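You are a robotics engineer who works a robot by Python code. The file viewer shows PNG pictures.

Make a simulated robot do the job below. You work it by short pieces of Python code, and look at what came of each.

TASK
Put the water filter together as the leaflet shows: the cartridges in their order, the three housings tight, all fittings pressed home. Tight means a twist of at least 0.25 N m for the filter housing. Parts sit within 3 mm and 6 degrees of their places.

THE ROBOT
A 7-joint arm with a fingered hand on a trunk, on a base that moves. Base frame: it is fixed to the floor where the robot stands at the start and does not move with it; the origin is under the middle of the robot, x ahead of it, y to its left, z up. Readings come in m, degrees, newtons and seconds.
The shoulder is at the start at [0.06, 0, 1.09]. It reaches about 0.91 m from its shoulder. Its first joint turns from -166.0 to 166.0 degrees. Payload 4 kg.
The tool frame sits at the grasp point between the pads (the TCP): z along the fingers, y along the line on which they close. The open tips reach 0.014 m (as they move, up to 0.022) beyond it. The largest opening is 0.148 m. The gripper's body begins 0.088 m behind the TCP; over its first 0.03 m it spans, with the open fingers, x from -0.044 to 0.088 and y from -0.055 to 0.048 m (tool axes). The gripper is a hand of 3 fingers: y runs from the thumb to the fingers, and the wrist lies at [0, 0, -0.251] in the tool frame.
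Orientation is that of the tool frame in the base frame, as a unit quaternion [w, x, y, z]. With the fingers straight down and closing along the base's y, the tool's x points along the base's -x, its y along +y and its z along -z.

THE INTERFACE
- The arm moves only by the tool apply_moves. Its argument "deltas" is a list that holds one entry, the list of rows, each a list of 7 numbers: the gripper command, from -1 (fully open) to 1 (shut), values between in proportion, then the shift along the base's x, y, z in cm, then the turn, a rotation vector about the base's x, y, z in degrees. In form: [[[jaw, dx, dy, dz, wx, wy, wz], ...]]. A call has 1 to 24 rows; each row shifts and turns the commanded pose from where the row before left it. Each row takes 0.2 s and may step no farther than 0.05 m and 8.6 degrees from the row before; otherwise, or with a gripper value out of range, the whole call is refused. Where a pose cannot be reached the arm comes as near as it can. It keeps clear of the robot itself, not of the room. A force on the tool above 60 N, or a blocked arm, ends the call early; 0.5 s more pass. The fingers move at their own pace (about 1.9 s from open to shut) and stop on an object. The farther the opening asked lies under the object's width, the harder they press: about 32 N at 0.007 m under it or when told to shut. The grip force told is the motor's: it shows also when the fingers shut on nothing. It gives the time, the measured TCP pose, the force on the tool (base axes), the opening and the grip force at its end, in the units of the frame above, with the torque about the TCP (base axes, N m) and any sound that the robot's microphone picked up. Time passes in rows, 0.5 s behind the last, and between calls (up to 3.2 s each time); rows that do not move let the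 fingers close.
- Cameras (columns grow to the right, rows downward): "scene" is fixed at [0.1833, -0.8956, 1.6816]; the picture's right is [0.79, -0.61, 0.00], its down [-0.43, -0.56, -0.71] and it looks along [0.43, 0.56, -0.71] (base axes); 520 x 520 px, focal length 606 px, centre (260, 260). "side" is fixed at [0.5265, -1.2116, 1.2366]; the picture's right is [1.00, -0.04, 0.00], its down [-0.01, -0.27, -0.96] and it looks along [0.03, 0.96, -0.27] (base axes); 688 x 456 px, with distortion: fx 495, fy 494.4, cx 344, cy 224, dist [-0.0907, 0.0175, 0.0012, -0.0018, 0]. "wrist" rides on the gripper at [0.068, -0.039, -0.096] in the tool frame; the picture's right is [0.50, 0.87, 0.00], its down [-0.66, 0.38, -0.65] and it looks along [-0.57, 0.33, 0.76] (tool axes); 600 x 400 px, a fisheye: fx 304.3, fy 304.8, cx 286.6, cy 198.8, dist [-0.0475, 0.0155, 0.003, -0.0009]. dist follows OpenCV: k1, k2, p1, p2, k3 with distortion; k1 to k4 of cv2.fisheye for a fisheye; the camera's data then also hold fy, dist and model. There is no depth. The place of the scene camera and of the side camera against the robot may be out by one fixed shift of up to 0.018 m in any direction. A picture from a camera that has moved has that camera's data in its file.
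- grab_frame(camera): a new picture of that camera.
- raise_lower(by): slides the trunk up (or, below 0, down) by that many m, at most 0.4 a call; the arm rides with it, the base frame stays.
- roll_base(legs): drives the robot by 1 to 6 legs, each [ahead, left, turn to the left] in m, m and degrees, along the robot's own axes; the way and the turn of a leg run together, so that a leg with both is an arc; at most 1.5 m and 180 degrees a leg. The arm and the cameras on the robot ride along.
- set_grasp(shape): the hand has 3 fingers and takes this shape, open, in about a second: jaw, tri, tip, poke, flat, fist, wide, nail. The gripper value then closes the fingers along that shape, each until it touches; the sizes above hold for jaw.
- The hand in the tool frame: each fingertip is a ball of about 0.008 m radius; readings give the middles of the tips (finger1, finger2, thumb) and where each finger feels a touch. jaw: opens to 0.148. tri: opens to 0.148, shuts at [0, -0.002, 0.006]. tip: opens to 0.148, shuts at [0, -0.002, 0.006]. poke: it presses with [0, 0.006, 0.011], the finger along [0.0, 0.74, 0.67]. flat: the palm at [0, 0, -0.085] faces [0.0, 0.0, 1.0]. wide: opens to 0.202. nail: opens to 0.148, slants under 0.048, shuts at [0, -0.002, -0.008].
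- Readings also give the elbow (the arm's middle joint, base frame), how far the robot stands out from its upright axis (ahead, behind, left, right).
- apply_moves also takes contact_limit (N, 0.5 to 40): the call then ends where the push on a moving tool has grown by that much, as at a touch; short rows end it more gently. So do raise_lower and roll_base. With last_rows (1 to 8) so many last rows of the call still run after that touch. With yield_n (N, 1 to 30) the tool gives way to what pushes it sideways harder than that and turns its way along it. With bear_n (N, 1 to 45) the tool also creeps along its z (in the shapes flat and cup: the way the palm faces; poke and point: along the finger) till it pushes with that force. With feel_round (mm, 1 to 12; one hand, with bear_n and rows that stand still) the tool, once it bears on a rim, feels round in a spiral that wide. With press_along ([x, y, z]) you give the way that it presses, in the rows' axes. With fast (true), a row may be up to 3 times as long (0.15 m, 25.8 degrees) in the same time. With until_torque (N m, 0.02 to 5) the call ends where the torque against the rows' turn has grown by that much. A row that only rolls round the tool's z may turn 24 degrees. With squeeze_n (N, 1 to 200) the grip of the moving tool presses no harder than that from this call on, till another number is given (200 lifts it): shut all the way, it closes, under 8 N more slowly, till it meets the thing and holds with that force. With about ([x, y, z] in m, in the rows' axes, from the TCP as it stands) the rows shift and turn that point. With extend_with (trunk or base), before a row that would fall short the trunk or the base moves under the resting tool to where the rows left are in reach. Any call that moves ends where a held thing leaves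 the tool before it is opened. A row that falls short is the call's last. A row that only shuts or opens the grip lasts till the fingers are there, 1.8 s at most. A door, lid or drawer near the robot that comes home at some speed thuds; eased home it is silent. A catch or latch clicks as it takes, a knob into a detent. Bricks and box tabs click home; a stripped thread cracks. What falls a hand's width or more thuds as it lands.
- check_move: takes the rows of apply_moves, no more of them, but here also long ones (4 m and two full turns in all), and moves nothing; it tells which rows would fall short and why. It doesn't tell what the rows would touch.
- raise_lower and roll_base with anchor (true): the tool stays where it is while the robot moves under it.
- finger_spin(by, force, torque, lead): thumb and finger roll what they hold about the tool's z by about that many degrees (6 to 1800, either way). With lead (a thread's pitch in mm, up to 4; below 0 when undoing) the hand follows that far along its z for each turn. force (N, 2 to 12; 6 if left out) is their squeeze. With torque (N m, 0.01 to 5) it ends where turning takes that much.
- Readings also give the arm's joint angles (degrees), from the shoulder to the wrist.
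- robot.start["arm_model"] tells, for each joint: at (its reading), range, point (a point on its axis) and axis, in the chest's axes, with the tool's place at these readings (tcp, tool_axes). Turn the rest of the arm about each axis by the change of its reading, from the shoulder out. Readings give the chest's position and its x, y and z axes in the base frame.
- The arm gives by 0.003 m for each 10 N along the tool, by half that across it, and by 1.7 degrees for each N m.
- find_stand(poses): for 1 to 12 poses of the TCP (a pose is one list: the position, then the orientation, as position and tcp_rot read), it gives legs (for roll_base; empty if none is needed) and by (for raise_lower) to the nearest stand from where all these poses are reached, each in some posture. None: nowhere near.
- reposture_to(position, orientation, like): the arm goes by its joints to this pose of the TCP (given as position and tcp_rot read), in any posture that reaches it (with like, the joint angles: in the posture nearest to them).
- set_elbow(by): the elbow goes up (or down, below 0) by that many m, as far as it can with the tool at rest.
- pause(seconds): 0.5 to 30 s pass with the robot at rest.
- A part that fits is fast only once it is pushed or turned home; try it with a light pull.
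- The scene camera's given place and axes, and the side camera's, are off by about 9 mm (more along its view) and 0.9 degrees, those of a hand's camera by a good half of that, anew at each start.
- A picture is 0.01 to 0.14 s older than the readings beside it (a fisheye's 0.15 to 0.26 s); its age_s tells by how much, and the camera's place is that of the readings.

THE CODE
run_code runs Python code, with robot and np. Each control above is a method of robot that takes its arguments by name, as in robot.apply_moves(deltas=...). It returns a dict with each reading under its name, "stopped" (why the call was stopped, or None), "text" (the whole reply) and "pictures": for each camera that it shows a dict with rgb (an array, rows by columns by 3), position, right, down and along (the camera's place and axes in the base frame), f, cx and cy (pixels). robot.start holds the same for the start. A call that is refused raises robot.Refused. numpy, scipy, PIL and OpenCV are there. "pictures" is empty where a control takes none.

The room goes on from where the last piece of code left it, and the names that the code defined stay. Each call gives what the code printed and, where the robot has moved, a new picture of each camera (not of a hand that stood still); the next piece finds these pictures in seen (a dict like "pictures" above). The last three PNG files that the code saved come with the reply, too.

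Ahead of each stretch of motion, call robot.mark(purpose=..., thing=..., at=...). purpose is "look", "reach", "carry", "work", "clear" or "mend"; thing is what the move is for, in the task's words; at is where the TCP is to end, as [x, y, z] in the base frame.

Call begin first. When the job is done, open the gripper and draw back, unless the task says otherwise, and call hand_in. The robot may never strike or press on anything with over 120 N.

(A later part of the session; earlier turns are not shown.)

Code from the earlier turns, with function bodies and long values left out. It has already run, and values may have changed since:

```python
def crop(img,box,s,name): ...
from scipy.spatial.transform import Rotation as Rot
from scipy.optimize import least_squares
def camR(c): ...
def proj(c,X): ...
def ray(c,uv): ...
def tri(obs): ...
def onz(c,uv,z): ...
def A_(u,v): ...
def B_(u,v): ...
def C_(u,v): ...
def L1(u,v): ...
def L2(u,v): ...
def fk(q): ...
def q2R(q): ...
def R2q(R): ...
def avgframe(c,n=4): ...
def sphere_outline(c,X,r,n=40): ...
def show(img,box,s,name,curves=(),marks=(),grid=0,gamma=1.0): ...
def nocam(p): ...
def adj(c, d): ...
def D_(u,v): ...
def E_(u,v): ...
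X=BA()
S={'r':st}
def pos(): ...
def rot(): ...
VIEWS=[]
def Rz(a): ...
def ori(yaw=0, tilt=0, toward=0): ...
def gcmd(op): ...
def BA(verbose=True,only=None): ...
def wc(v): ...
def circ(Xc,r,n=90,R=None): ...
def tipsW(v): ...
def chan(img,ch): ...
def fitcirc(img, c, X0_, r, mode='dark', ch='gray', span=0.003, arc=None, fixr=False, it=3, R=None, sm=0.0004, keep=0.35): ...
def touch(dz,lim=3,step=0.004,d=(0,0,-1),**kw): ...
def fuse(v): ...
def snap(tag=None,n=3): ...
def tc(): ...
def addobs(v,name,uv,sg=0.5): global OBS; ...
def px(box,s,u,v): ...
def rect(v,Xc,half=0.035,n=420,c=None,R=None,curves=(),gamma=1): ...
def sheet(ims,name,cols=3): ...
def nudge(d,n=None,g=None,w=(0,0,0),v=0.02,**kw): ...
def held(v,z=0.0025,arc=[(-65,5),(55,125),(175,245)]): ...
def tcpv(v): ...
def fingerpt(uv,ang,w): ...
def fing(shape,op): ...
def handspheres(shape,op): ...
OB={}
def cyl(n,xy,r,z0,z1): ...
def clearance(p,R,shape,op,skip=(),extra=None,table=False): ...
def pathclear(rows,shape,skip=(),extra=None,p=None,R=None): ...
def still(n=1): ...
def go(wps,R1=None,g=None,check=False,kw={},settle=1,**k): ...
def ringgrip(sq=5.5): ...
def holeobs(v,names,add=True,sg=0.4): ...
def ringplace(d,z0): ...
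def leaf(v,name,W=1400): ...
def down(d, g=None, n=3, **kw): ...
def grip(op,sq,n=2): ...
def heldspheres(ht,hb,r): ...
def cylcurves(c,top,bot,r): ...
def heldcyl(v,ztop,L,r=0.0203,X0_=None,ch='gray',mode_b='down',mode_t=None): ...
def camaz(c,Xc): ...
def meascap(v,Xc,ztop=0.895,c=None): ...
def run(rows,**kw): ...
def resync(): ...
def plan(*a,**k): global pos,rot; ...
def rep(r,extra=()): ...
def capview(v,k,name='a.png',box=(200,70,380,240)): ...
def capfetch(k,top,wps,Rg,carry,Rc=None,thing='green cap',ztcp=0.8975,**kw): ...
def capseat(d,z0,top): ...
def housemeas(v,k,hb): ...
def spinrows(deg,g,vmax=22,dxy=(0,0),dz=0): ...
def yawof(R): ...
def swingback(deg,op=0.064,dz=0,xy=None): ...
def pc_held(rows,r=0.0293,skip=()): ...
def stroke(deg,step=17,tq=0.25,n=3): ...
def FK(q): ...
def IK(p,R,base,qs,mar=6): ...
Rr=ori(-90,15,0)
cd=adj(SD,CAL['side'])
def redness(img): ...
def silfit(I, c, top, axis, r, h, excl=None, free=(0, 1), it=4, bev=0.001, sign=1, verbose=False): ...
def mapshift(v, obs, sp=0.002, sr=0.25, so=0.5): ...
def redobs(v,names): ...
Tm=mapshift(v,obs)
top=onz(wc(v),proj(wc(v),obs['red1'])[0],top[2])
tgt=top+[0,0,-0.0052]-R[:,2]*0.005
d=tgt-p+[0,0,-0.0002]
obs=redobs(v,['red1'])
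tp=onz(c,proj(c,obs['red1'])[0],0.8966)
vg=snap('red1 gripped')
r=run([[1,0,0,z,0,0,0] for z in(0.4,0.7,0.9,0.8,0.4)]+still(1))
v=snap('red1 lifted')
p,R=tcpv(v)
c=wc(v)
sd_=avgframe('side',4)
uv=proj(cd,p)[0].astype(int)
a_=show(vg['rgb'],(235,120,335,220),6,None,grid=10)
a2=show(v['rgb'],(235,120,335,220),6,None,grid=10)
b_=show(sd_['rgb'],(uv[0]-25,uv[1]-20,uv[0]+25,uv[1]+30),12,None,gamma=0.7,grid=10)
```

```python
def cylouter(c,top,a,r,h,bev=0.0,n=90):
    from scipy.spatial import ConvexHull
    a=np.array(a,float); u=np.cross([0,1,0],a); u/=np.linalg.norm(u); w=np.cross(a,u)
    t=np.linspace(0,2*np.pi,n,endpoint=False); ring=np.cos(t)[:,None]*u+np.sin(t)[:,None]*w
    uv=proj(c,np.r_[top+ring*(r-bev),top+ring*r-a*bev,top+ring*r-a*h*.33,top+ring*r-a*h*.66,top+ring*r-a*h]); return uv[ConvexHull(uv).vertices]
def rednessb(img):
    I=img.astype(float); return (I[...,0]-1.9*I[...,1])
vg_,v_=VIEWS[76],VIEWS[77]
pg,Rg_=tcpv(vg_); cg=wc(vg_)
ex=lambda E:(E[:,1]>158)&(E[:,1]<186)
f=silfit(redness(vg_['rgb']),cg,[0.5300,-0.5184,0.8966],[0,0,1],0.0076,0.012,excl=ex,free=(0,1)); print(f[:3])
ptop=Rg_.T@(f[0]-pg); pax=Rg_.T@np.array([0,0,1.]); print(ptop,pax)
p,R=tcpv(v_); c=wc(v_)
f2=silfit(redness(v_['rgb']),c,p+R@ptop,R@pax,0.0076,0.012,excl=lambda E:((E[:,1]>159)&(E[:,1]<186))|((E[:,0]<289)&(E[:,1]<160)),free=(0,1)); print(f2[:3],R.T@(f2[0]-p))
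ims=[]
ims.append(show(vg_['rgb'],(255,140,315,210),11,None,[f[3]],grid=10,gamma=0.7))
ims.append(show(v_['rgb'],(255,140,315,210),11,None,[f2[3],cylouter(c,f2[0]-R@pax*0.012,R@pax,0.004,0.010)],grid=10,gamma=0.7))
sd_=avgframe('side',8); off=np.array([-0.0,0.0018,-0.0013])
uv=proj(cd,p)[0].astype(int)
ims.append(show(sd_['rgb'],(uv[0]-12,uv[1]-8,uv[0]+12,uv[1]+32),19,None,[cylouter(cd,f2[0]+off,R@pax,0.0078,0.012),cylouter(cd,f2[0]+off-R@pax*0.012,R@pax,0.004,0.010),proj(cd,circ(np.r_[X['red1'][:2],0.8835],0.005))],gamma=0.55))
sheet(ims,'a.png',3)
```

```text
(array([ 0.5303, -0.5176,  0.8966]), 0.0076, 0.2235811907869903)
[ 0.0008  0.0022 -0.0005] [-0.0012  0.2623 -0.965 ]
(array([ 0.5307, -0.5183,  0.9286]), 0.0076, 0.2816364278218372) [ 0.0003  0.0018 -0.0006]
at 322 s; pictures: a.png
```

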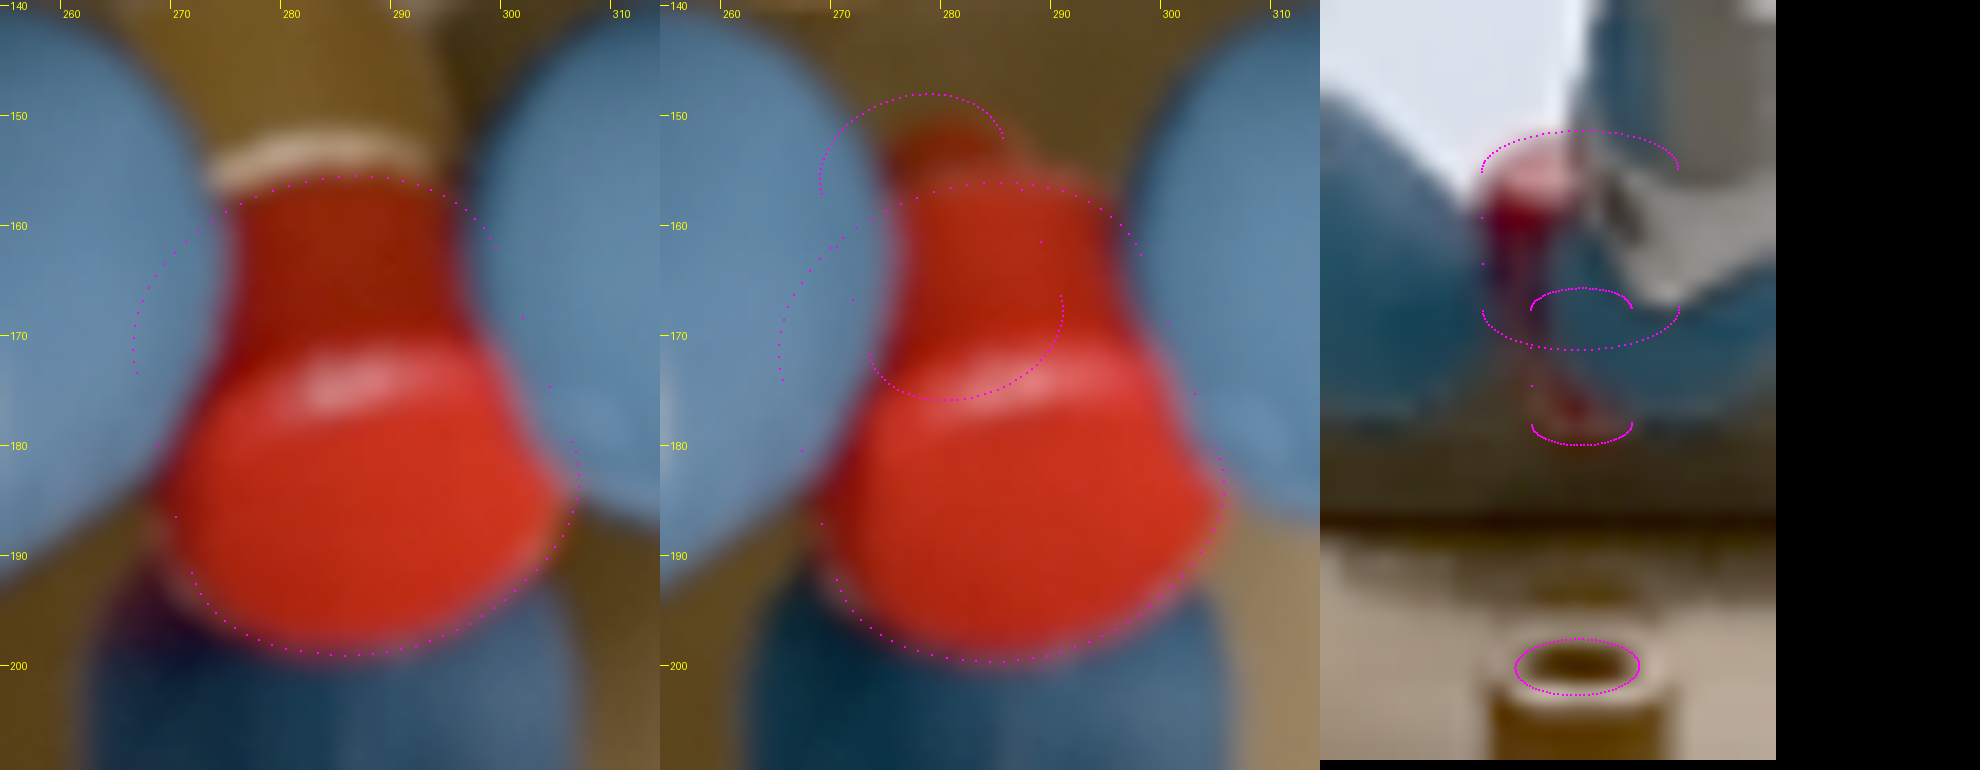

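```python
ptop=np.array([0.0004,0.0018,-0.0006]); PL=0.0215
OFF=np.array([0.0005,-0.0017,0.0013])
OB.pop('red1',None); cyl('hold1',X['red1'],0.008,0.872,0.884)
def plugheld(): 
    return np.array([ptop-pax*s for s in(0.006,0.012,0.018)]),np.array([0.008,0.006,0.004])
def pcs(rows,op,extra,skip=()): return pathclear([[gcmd(op)]+list(a[1:]) for a in rows],'tip',skip=skip,extra=extra)
tgt=X['v1']+OFF+[0,0,0.005+PL]-Rr@ptop
rows=plan([[0.522,-0.505,0.958],[0.515,-0.42,0.968],[0.517,-0.24,0.968],tgt+[-0.004,-0.004,0.014],tgt],Rr,1)
print(len(rows),tgt,pcs(rows,0.0115,plugheld()),pcs(rows,0.0115,None)); print(robot.check_move(deltas=[rows])['text'])
r=run(rows+still(1))
v=snap('plug1 over v1'); p,R=tcpv(v); c=wc(v)
show(v['rgb'],(235,90,335,210),8,'a.png',[proj(c,circ(X['v1']+OFF,0.00425)),proj(c,circ(X['v1']+OFF,0.008)),cylouter(c,p+R@ptop,R@pax,0.0076,0.012,0.001),cylouter(c,p+R@ptop-R@pax*0.012,R@pax,0.004,0.009)],grid=10)
```

```text
11 [ 0.5392 -0.1892  0.9404] (0.0047, 'v1', 'held', 10) (0.008, 'v1', 'th2', 10)
every row is in reach
fingertips at the last pose, as now bent (base frame): [[0.548, -0.177, 0.937], [0.547, -0.199, 0.938], [0.528, -0.189, 0.931]]
t=324.8 p=[0.5407, -0.1878, 0.9403] q=[0.094, 0.7, 0.702, 0.092] F=[-0.2, 0.4, -0.2] M=[0.04, -0.02, 0.03] op=0.0114 gf=12.9 j=[-18.3, 20.9, 1.7, 131.4, -23.2, 14.7, 41.6]
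   >> touch: [[0.008, 0.0034, 0.0044], [-0.0059, 0.0027, 0.0052], [0.0019, -0.009, 0.0055]]
view 78 plug1 over v1 tcp fused [ 0.5399 -0.1874  0.9404]
at 325 s; pictures: scene, wrist, side, a.png
```

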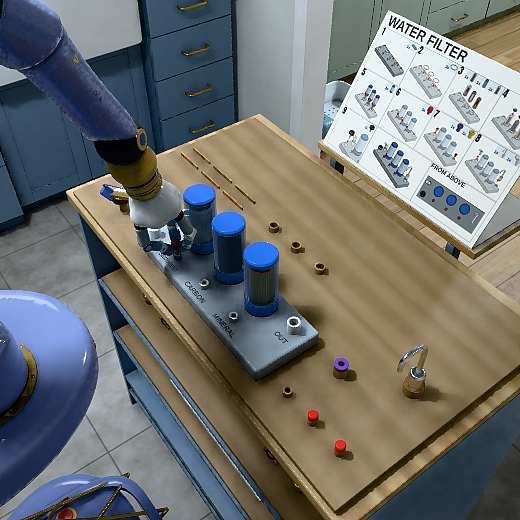

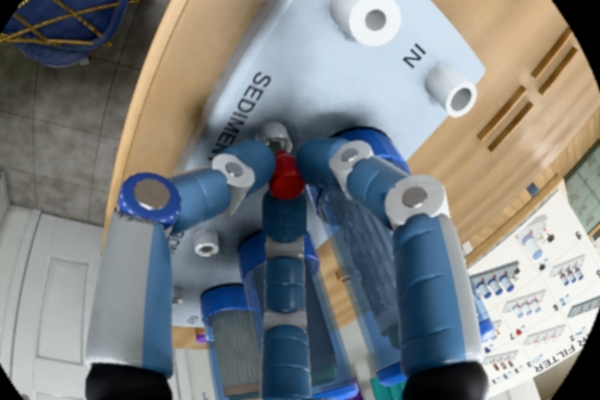

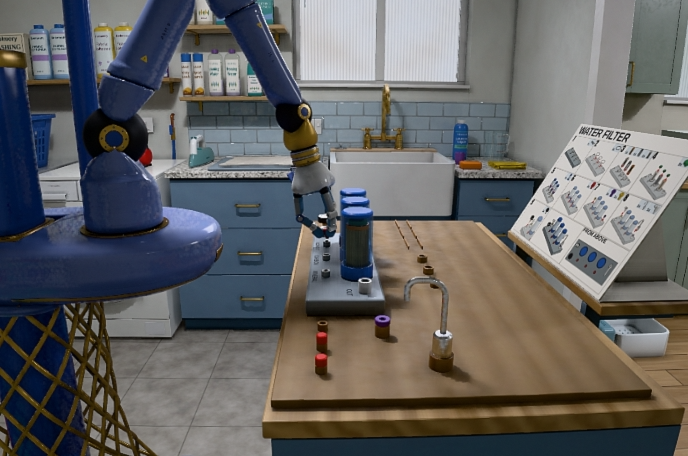

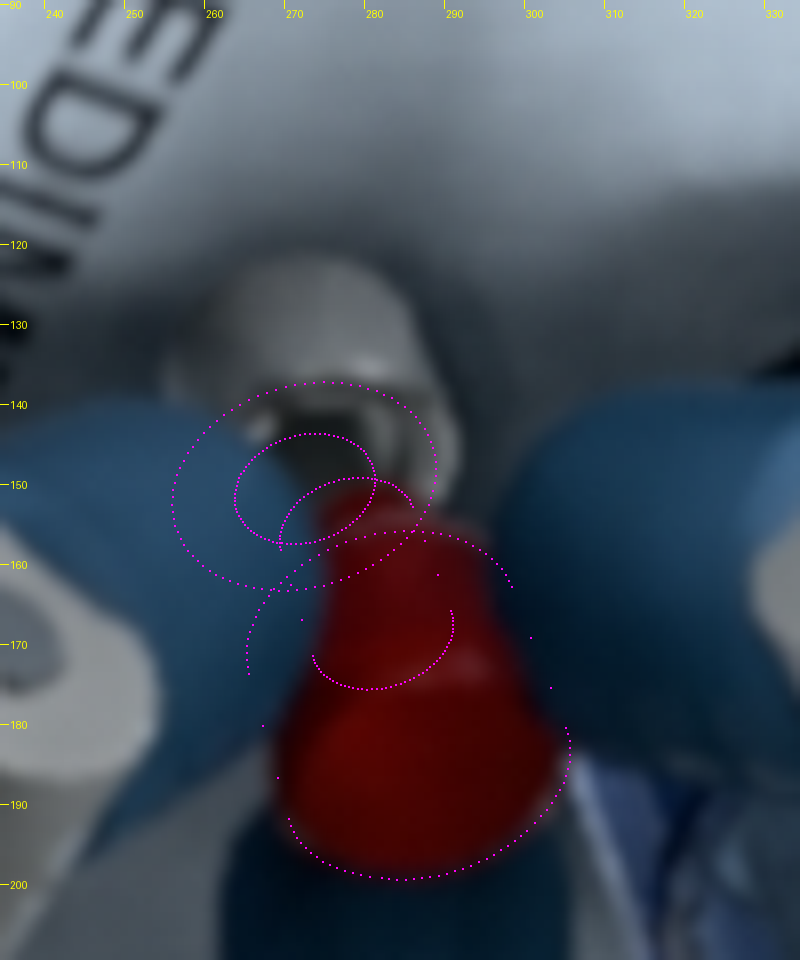

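```python
HR={'v1':0.00425,'v2':0.00425,'v3':0.00425,'portG':0.0042,'portIN':0.0072,'portOUT':0.0072}
def holefit(v,names):
    c=wc(v); o={}
    for k in names:
        f=fitcirc(v['rgb'],c,X[k]+OFF*[1,1,0]*0.5,HR[k],'up',span=0.003); f=fitcirc(v['rgb'],c,f[0],HR[k],'up',span=0.0012,fixr=True); o[k]=f[0]; print(k,np.round((f[0]-X[k])*1000,1),round(f[2],2))
    return o
obs=holefit(v,['portG','portIN','v2'])
Tm=mapshift(v,obs); hole=Tm(X['v1']); tip=p+R@ptop-R@pax*PL
print('hole',hole,'tip',tip,'d',hole-tip, 'axis',R@pax)
a_=show(v['rgb'],(245,110,305,170),12,None,[proj(c,circ(hole,0.00425)),proj(c,circ(hole,0.008)),proj(c,circ(hole-[0,0,0.012],0.008))],grid=10,gamma=0.6)
sd_=avgframe('side',8); uv=proj(cd,X['v1'])[0].astype(int)
b_=show(sd_['rgb'],(uv[0]-15,uv[1]-18,uv[0]+15,uv[1]+12),24,None,[proj(cd,circ(X['v1'],0.008))],gamma=0.5)
sheet([a_,b_],'a.png',2)
```

```text
portG [ 1.4 -1.   0. ] 0.2
portIN [ 1.  -0.7  0. ] 0.1
v2 [0.3 0.  0. ] 0.3
shift mm [ 1.3 -1.   0. ] rot [ 0.17  0.06 -0.12] res px 0.59
hole [ 0.5414 -0.1879  0.9134] tip [ 0.5414 -0.187   0.92  ] d [-0.0001 -0.0009 -0.0066] axis [0.003  0.0019 1.    ]
at 325 s; pictures: a.png
```

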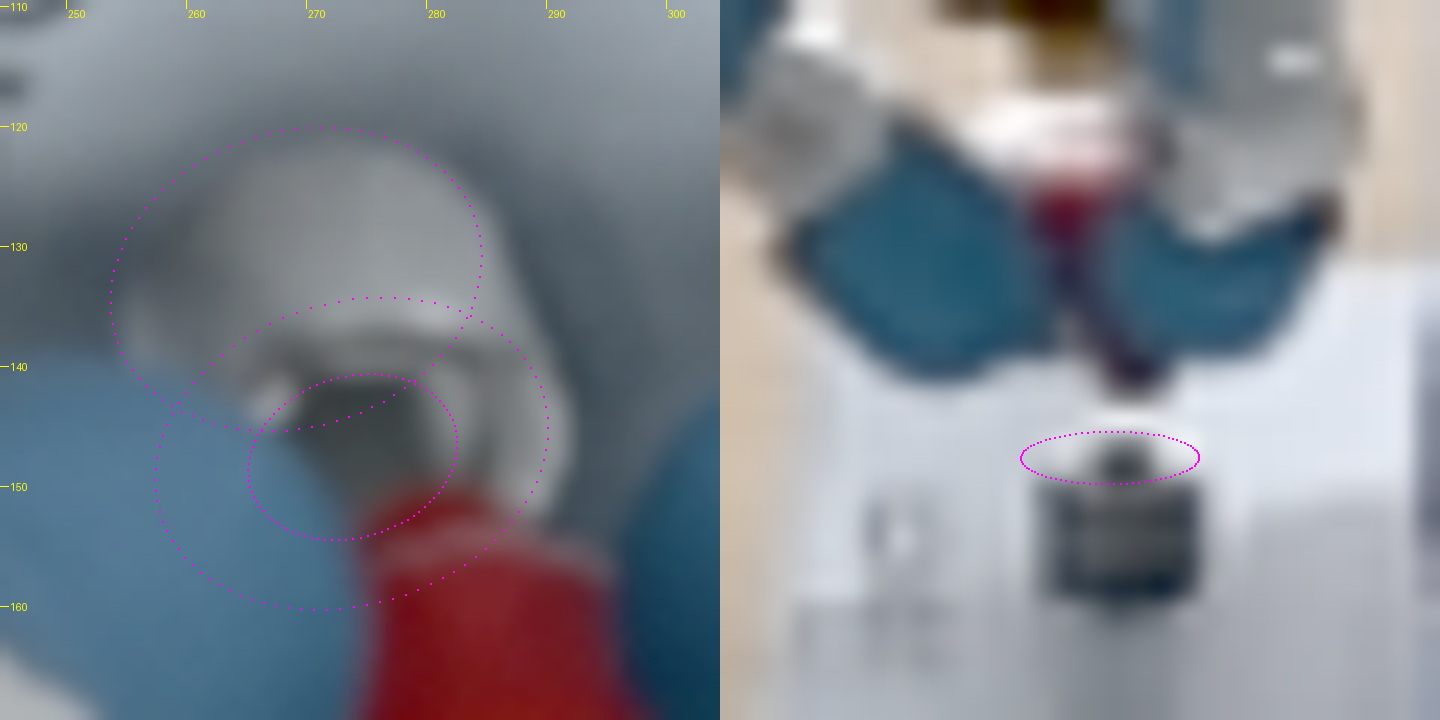

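```python
z0=p[2]
r=run([[1,-0.06,-0.02,-0.25,0,0,0]]+[[1,0,0,-0.25,0,0,0]]*7,contact_limit=4)
v=snap('plug1 touch'); p,R=tcpv(v); c=wc(v); print('went down',z0-p[2], r['fingertips'])
sd_=avgframe('side',8)
a_=show(v['rgb'],(250,125,320,205),9,None,[cylouter(c,p+R@ptop,R@pax,0.0076,0.012,0.001)],grid=10,gamma=0.6)
b_=show(sd_['rgb'],(uv[0]-15,uv[1]-18,uv[0]+15,uv[1]+12),24,None,[proj(cd,circ(X['v1'],0.008))],gamma=0.5)
sheet([a_,b_],'a.png',2)
```

```text
t=326.4 p=[0.5396, -0.1899, 0.9316] q=[0.093, 0.7, 0.702, 0.092] F=[-2.3, 1.7, -0.1] M=[0.03, 0.04, 0.02] op=0.0114 gf=16.5 j=[-18.8, 22.1, 0.7, 131.8, -23.8, 13.1, 41.9]
   >> touch: [[0.0085, 0.0029, 0.0045], [-0.0051, 0.0017, 0.0049], [0.0003, -0.0094, 0.006]]
   >> stopped in row 6: the force on the tool changed by as much as was asked; the commanded pose now lies on the row's line, as far along as the tool got
view 79 plug1 touch tcp fused [ 0.5396 -0.1892  0.9314]
went down 0.008959987066620712 [[0.013, 0.0056, 0.0061], [-0.0098, 0.0045, 0.0052], [0.0004, -0.0132, 0.0063]]
at 326 s; pictures: scene, wrist, side, a.png
```

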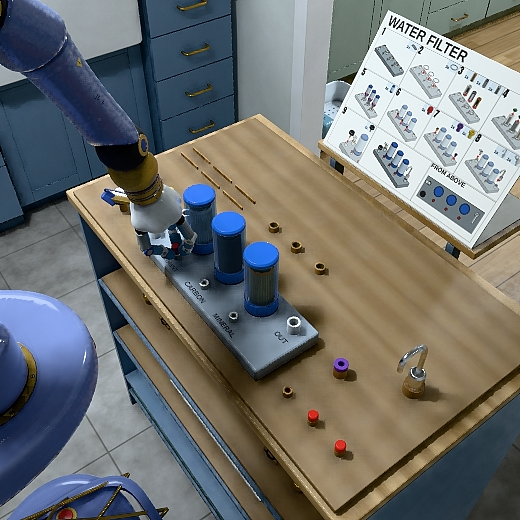

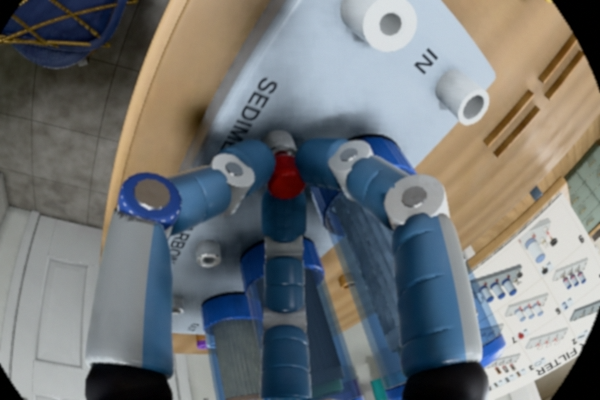

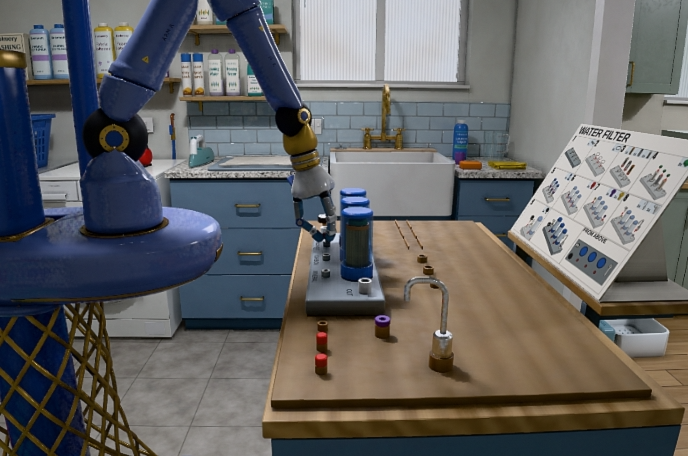

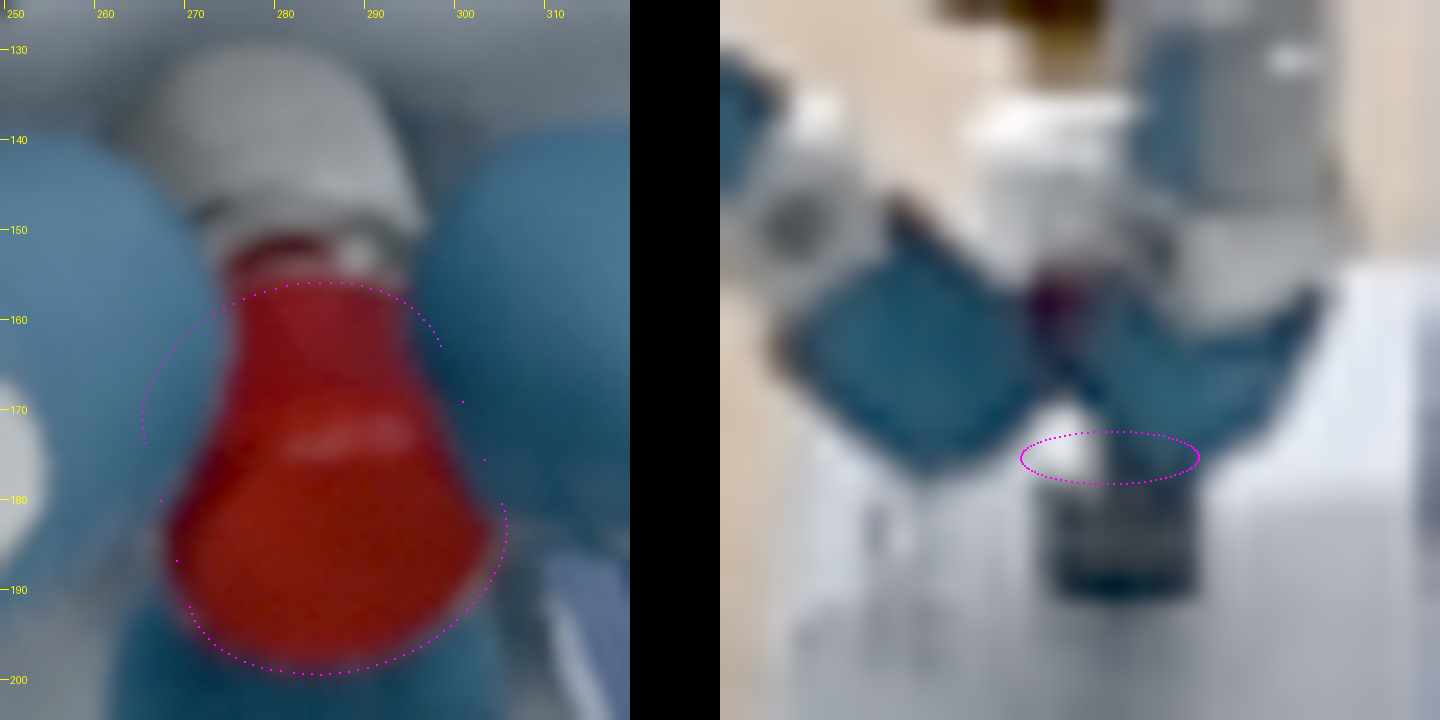

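```python
robot.mark(purpose='work',thing='first red plug',at=[0.539,-0.1885,0.9245])
r=run([[1,-0.06,0.05,-0.1,0,0,0]]+[[1,0,0,-0.15,0,0,0]]*8,contact_limit=15)
v=snap('plug1 pressed'); p,R=tcpv(v); c=wc(v); print('went down',z0-p[2], r['fingertips'])
sd_=avgframe('side',8)
a_=show(v['rgb'],(250,125,320,205),9,None,[cylouter(c,p+R@ptop,R@pax,0.0076,0.012,0.001)],grid=10,gamma=0.6)
b_=show(sd_['rgb'],(uv[0]-15,uv[1]-18,uv[0]+15,uv[1]+12),24,None,[proj(cd,circ(X['v1'],0.008))],gamma=0.5)
sheet([a_,b_],'a.png',2)
```

```text
t=328.7 p=[0.5377, -0.1894, 0.9234] q=[0.094, 0.7, 0.701, 0.092] F=[0.4, -0.4, 13.4] M=[0.02, 0.02, 0.02] op=0.0119 gf=18.0 j=[-20.3, 23.5, -0.9, 132.0, -24.6, 11.3, 43.1]
   >> touch: [[0.0075, 0.0046, 0.0049], [-0.0066, 0.0039, 0.0047], [0.0013, -0.0087, 0.0065]]
   >> heard: snap
view 80 plug1 pressed tcp fused [ 0.5384 -0.1891  0.9236]
went down 0.016828634560307032 [[0.012, 0.007, 0.0058], [-0.01, 0.0062, 0.0054], [-0.0003, -0.0117, 0.0045]]
at 329 s; pictures: scene, wrist, side, a.png
```

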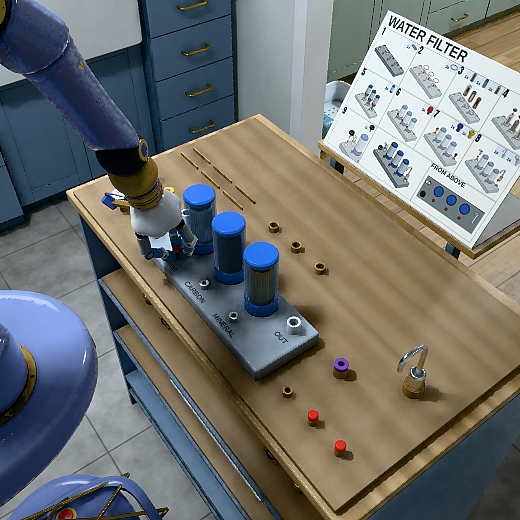

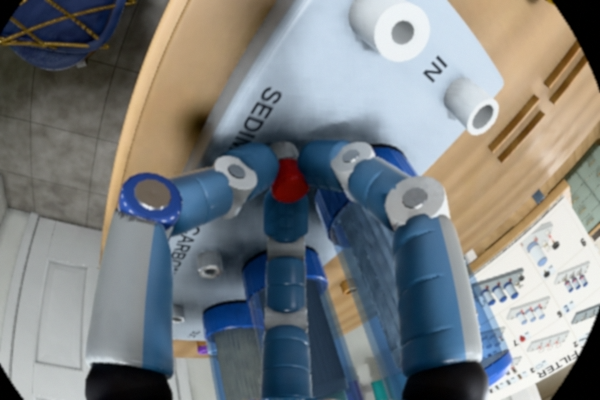

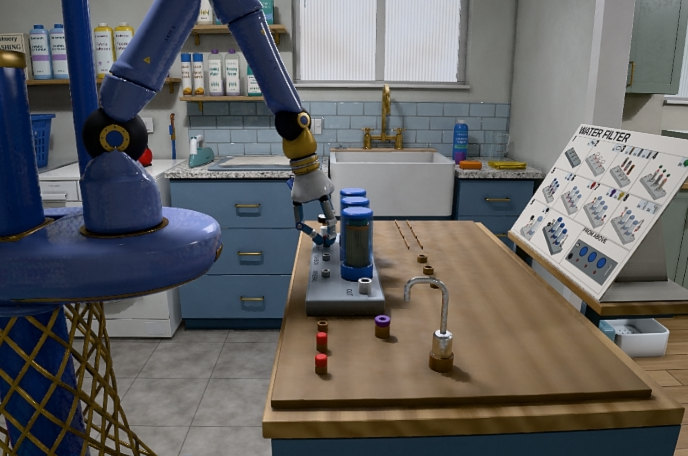

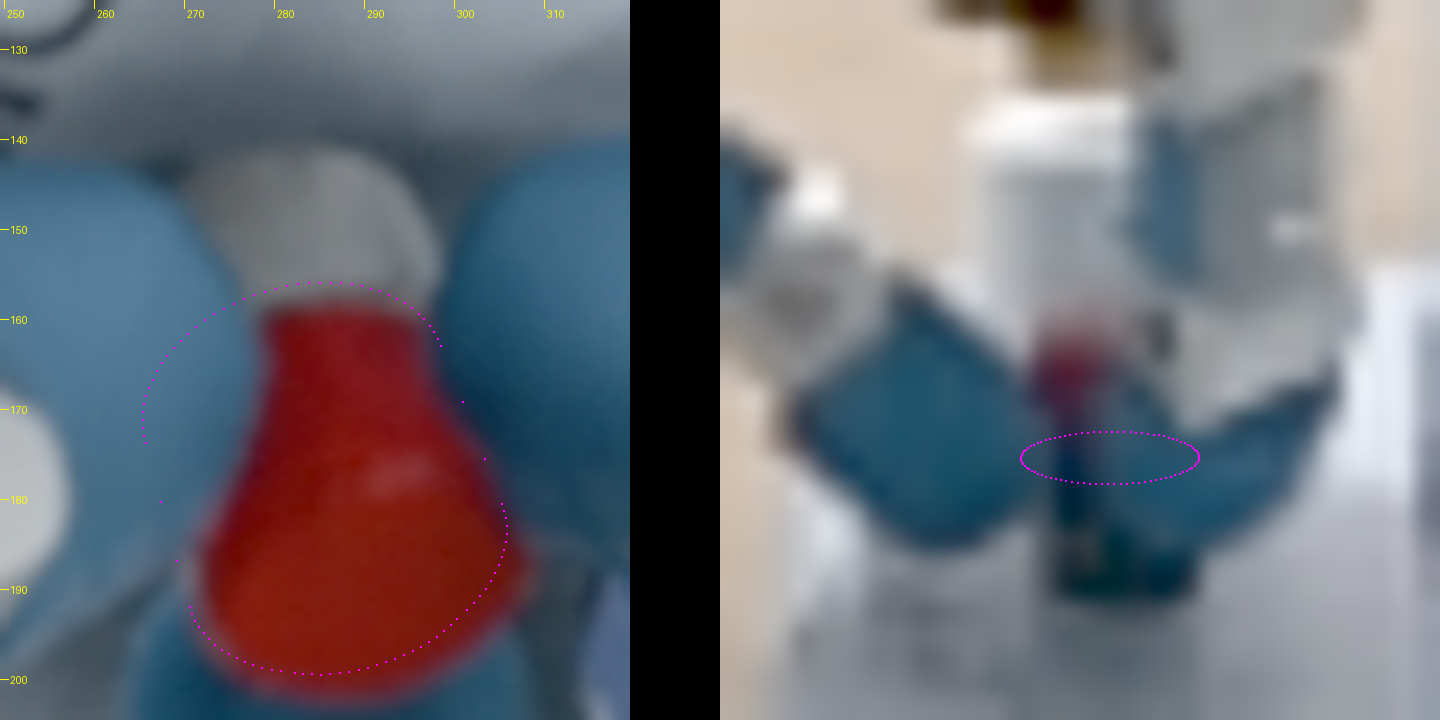

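```python
r=run([[1,0,0,0.3,0,0,0],[1,0,0,0.2,0,0,0],[1,0,0,0.12,0,0,0]]+still(2))
```

```text
t=330.2 p=[0.5398, -0.1884, 0.9259] q=[0.093, 0.701, 0.701, 0.091] F=[-0.4, 0.0, -1.8] M=[-0.01, 0.08, 0.03] op=0.0114 gf=12.5 j=[-19.9, 23.2, -0.4, 131.9, -24.3, 11.9, 42.6]
   >> mean force: [0.66, 0.18, -1.01]
   >> touch: [[0.0076, 0.004, 0.0052], [-0.0062, 0.0034, 0.0051], [0.0017, -0.0084, 0.0054]]
at 330 s; pictures: scene, wrist, side
```

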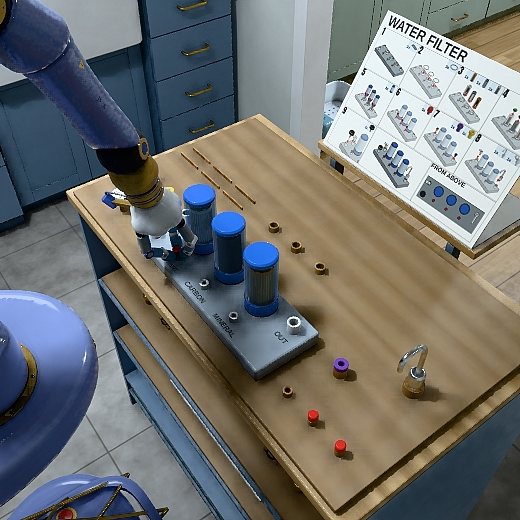

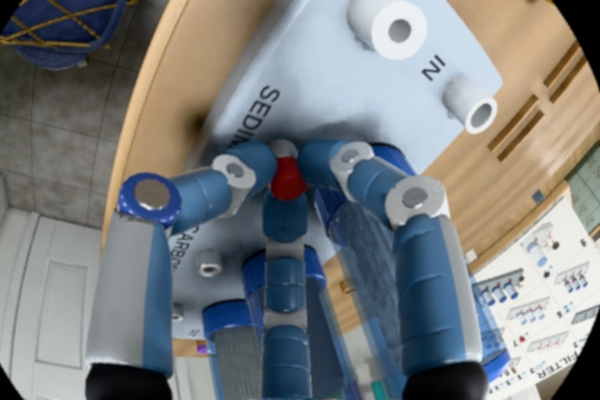

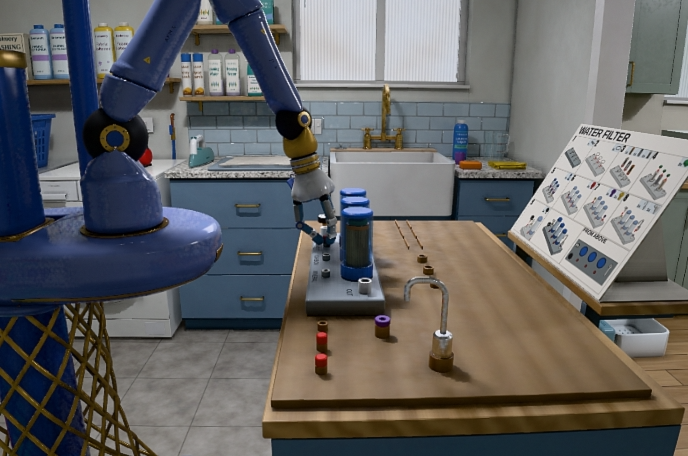

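```python
r=run([[1,0,0,0.11,0,0,0]]+still(2))
```

```text
t=331.3 p=[0.5397, -0.1886, 0.9261] q=[0.093, 0.701, 0.701, 0.091] F=[0.5, 1.4, -5.4] M=[0.01, 0.03, 0.0] op=0.0106 gf=17.9 j=[-19.7, 23.1, -0.2, 131.9, -24.2, 12.0, 42.5]
   >> mean force: [1.0, 1.2, -4.53]
   >> touch: [[0.0074, 0.0036, 0.006], [-0.0056, 0.0033, 0.0056], [0.0011, -0.0089, 0.0057]]
at 331 s; pictures: scene, wrist, side
```

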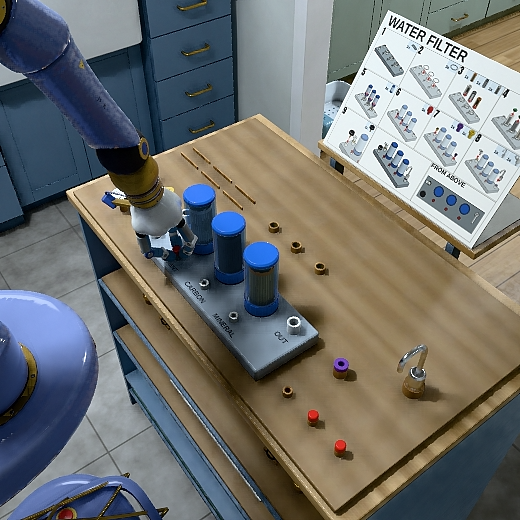

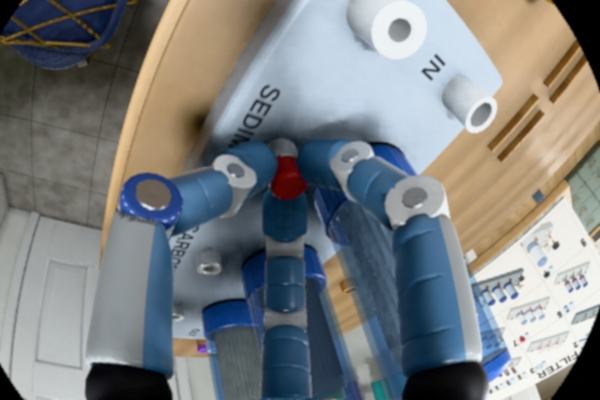

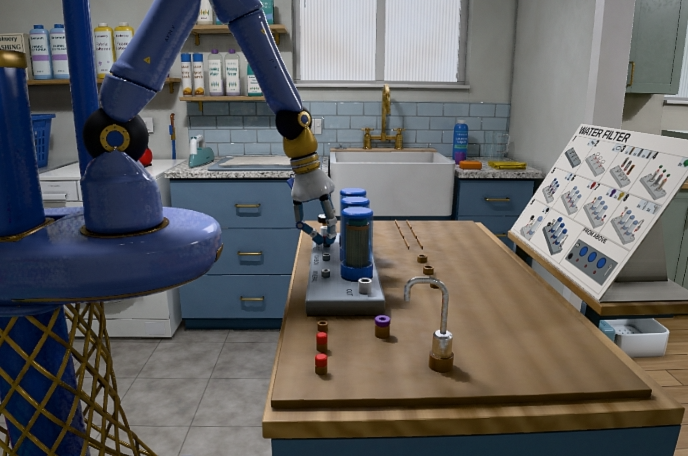

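```python
cyl('v1',X['v1'],0.008,0.902,0.927)
robot.mark(purpose='clear',thing='first red plug',at=[0.533,-0.19,0.96])
g1=gcmd(0.026)
r=run([[g1,0,0,0,0,0,0]]); resync()
def toplug(k):
    p=pos(); hov=np.r_[X[k][:2]+[0.0003,-0.002],0.915]-Rr[:,2]*0.006
    rows=plan([p+[-0.003,0,0.026],[0.514,p[1]-0.04,0.968],[0.514,-0.46,0.962],hov+[-0.004,0.006,0.02],hov],Rr,gcmd(0.030),gspan=(0.3,0.7))
    return rows
rows=toplug('red2'); print(len(rows),pathclear(rows,'tip'),pathclear(rows,'tip',skip=('v1',)))
robot.mark(purpose='reach',thing='second red plug',at=[0.529,-0.578,0.896])
r=run(rows+[[rows[-1][0],0,0,0,0,0,0]])
v=snap('red2 hover')
obs=redobs(v,['red2','red3']); obs['portOUT']=fitcirc(v['rgb'],wc(v),X['portOUT'],0.0072,'up',span=0.004)[0]
print({k:np.round((obs[k]-X[k])*1000,1) for k in obs})
Tm=mapshift(v,obs); top=Tm(X['red2']); print(top)
top=onz(wc(v),proj(wc(v),obs['red2'])[0],top[2]); p,R=tcpv(v); print(top,p)
```

```text
t=332.9 p=[0.5397, -0.1886, 0.9258] q=[0.093, 0.701, 0.701, 0.092] F=[0.8, -0.8, -1.2] M=[0.0, -0.04, -0.03] op=0.0265 gf=0.0 j=[-20.0, 23.2, -0.6, 131.9, -24.3, 11.7, 42.7]
   >> mean force: [-0.25, -0.01, 0.08]
13 (0.0027, 'v1', 'f12', 0) (0.0089, 'plate', 'th2', 0)
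t=336.0 p=[0.5268, -0.5786, 0.9228] q=[0.09, 0.701, 0.702, 0.094] F=[-0.6, 0.2, -0.4] M=[0.0, -0.03, 0.02] op=0.0292 gf=0.0 j=[57.8, 33.1, 18.6, 115.7, 0.9, 21.9, -44.0]
view 81 red2 hover tcp fused [ 0.5272 -0.5786  0.9223]
{'red2': array([ 0.5, -2.4,  0. ]), 'red3': array([ 0.7, -3.6,  0. ]), 'portOUT': array([ 0.7, -0.6,  0. ])}
shift mm [-0.4 -1.1  1.2] rot [-0.24  0.04  0.08] res px 0.16
[ 0.5289 -0.5774  0.8969]
[ 0.529  -0.5774  0.8969] [ 0.5272 -0.5786  0.9223]
at 336 s; pictures: scene, wrist, side
```

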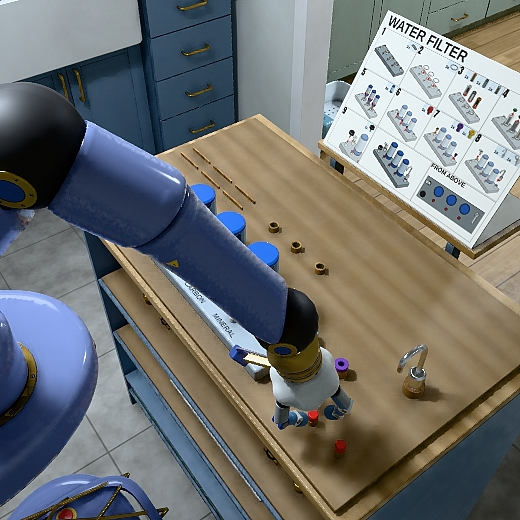

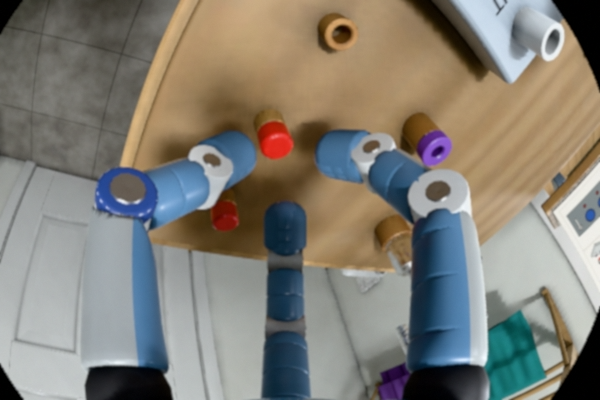

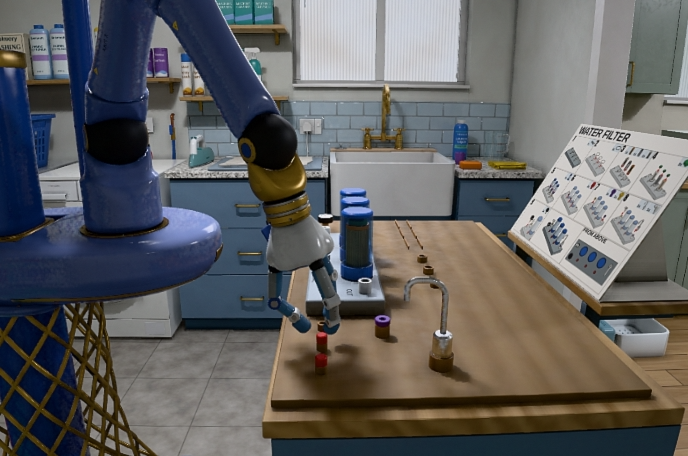

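```python
def pickplug(top,k):
    global ptop,pax
    p,R=tcpv(VIEWS[-1]); tgt=top+[0,0,-0.0054]-R[:,2]*0.005
    rows=down(tgt-p,gcmd(0.026),3)+[[1,0,0,0,0,0,0]]*2
    r=run(rows,squeeze_n=18); print(r['fingertips'])
    vg=snap(k+' gripped'); pg,Rg_=tcpv(vg); cg=wc(vg)
    f=silfit(redness(vg['rgb']),cg,top,[0,0,1],0.0076,0.012,excl=lambda E:(E[:,1]>158)&(E[:,1]<186),free=(0,1))
    ptop=Rg_.T@(f[0]-pg); pax=Rg_.T@np.array([0,0,1.]); print(f[:3],ptop,pax)
    show(vg['rgb'],(255,130,315,210),9,'a.png',[f[3]],grid=10,gamma=0.7)
pickplug(top,'red2')
```

```text
t=338.3 p=[0.5272, -0.5772, 0.8953] q=[0.089, 0.701, 0.702, 0.093] F=[-1.8, -1.2, 0.0] M=[-0.01, 0.02, -0.01] op=0.011 gf=18.0 j=[56.7, 36.6, 17.4, 115.8, 0.1, 18.2, -43.8]
   >> mean force: [-1.42, -0.36, 0.04]
   >> touch: [[0.0075, 0.0031, 0.0035], [-0.0076, 0.0046, 0.0045], [-0.0011, -0.0087, 0.0077]]
[[0.0107, 0.006, 0.0052], [-0.0105, 0.0065, 0.0061], [-0.0003, -0.0138, 0.0058]]
view 82 red2 gripped tcp fused [ 0.5277 -0.577   0.8951]
(array([ 0.5283, -0.5781,  0.8969]), 0.0076, 0.30136475734281754) [-0.0011  0.0011 -0.0015] [ 0.0046  0.2548 -0.967 ]
at 338 s; pictures: scene, wrist, side, a.png
```

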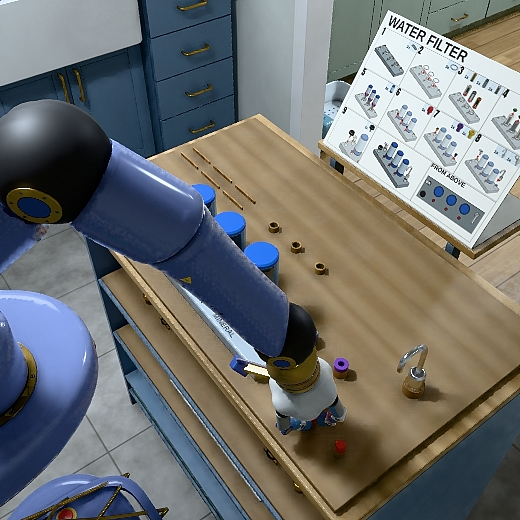

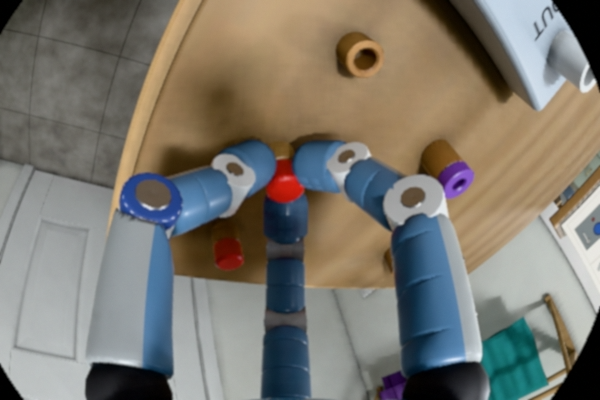

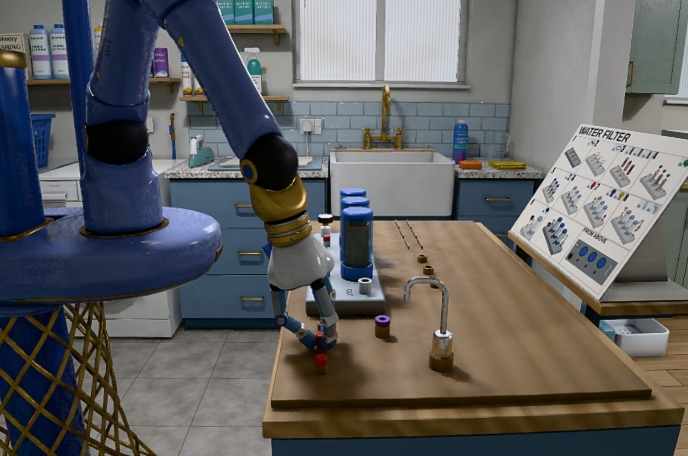

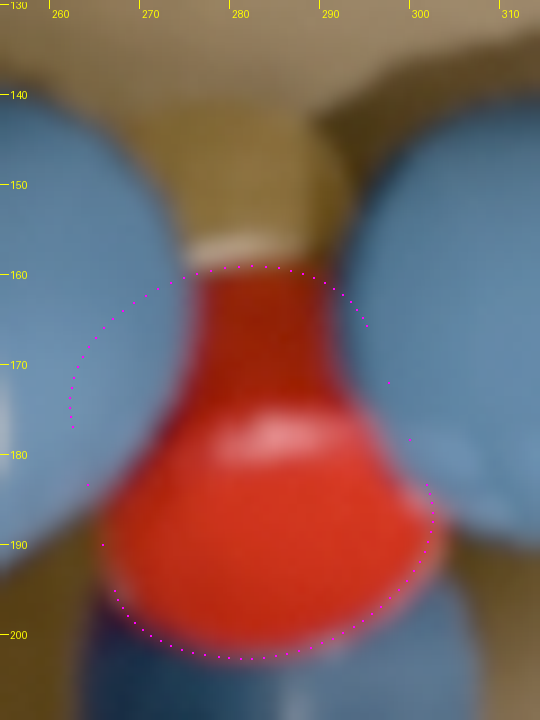

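```python
OFF=np.array([0.0003,-0.0012,0.0005])
def carryplug(k,vent):
    OB.pop(k,None); cyl('hold_'+k,X[k],0.008,0.872,0.884)
    resync(); p=pos()
    tgt=X[vent]+OFF+[0,0,0.005+PL]-Rr@ptop
    lift=[[1,0,0,z,0,0,0] for z in(0.4,0.8)]
    S['cp']=S['cp']+[0,0,0.012]
    rows=plan([p+[0,0,0.034],[0.519,p[1]+0.05,0.962],[0.517,min(tgt[1]-0.05,-0.42),0.968],tgt+[-0.006,-0.012,0.018],tgt],Rr,1)
    S['cp']=S['cp']-[0,0,0.012]
    rows=lift+rows
    print(len(rows),tgt,pcs(rows[:-1],0.0115,plugheld(),skip=('hold_'+k,)))
    r=run(rows+still(1)); return snap(k+' over '+vent)
def plugmeas(v,vent,lm):
    global ptop
    p,R=tcpv(v); c=wc(v)
    f2=silfit(redness(v['rgb']),c,p+R@ptop,R@pax,0.0076,0.012,excl=lambda E:((E[:,1]>161)&(E[:,1]<188))|((E[:,0]<288)&(E[:,1]<162)),free=(0,1)); print('in hand',ptop,'->',R.T@(f2[0]-p),f2[2])
    ptop=R.T@(f2[0]-p)
    Tm=mapshift(v,holefit(v,lm)); hole=Tm(X[vent]); tip=p+R@ptop-R@pax*PL
    print('hole',hole,'tip',tip,'d',hole-tip)
    a_=show(v['rgb'],(245,110,315,210),8,None,[proj(c,circ(hole,0.00425)),proj(c,circ(hole,0.008)),proj(c,circ(hole-[0,0,0.012],0.008)),f2[3],cylouter(c,p+R@ptop-R@pax*0.012,R@pax,0.0038,0.0085)],grid=10,gamma=0.6)
    sd_=avgframe('side',8); uv=proj(cd,X[vent])[0].astype(int)
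    b_=show(sd_['rgb'],(uv[0]-15,uv[1]-20,uv[0]+15,uv[1]+13),24,None,[proj(cd,circ(X[vent],0.008))],gamma=0.5)
    sheet([a_,b_],'a.png',2); return hole-tip
robot.mark(purpose='carry',thing='second red plug',at=[*X['v2'][:2],0.927])
v=carryplug('red2','v2')
d=plugmeas(v,'v2',['v3'])
```

```text
13 [ 0.5385 -0.2772  0.9388] (0.012, 'v2', 'held', 11)
t=341.6 p=[0.5401, -0.2772, 0.939] q=[0.092, 0.7, 0.702, 0.093] F=[0.6, 0.1, 0.8] M=[-0.03, 0.03, 0.02] op=0.0113 gf=18.2 j=[-1.4, 18.9, 3.2, 135.4, -10.9, 10.9, 14.6]
   >> touch: [[0.0065, 0.0039, 0.0045], [-0.0082, 0.0027, 0.005], [-0.0014, -0.0092, 0.0059]]
view 83 red2 over v2 tcp fused [ 0.5396 -0.2771  0.9391]
in hand [-0.0011  0.0011 -0.0015] -> [-0.0018  0.0013 -0.0015] 0.40275520473598436
v3 [ 1.1 -1.4  0. ] 0.2
shift mm [ 0.6 -0.2  0.6] rot [-0.03 -0.03  0.02] res px 0.03
hole [ 0.5395 -0.2774  0.9143] tip [ 0.5405 -0.279   0.9194] d [-0.0011  0.0016 -0.005 ]
at 342 s; pictures: scene, wrist, side, a.png
```

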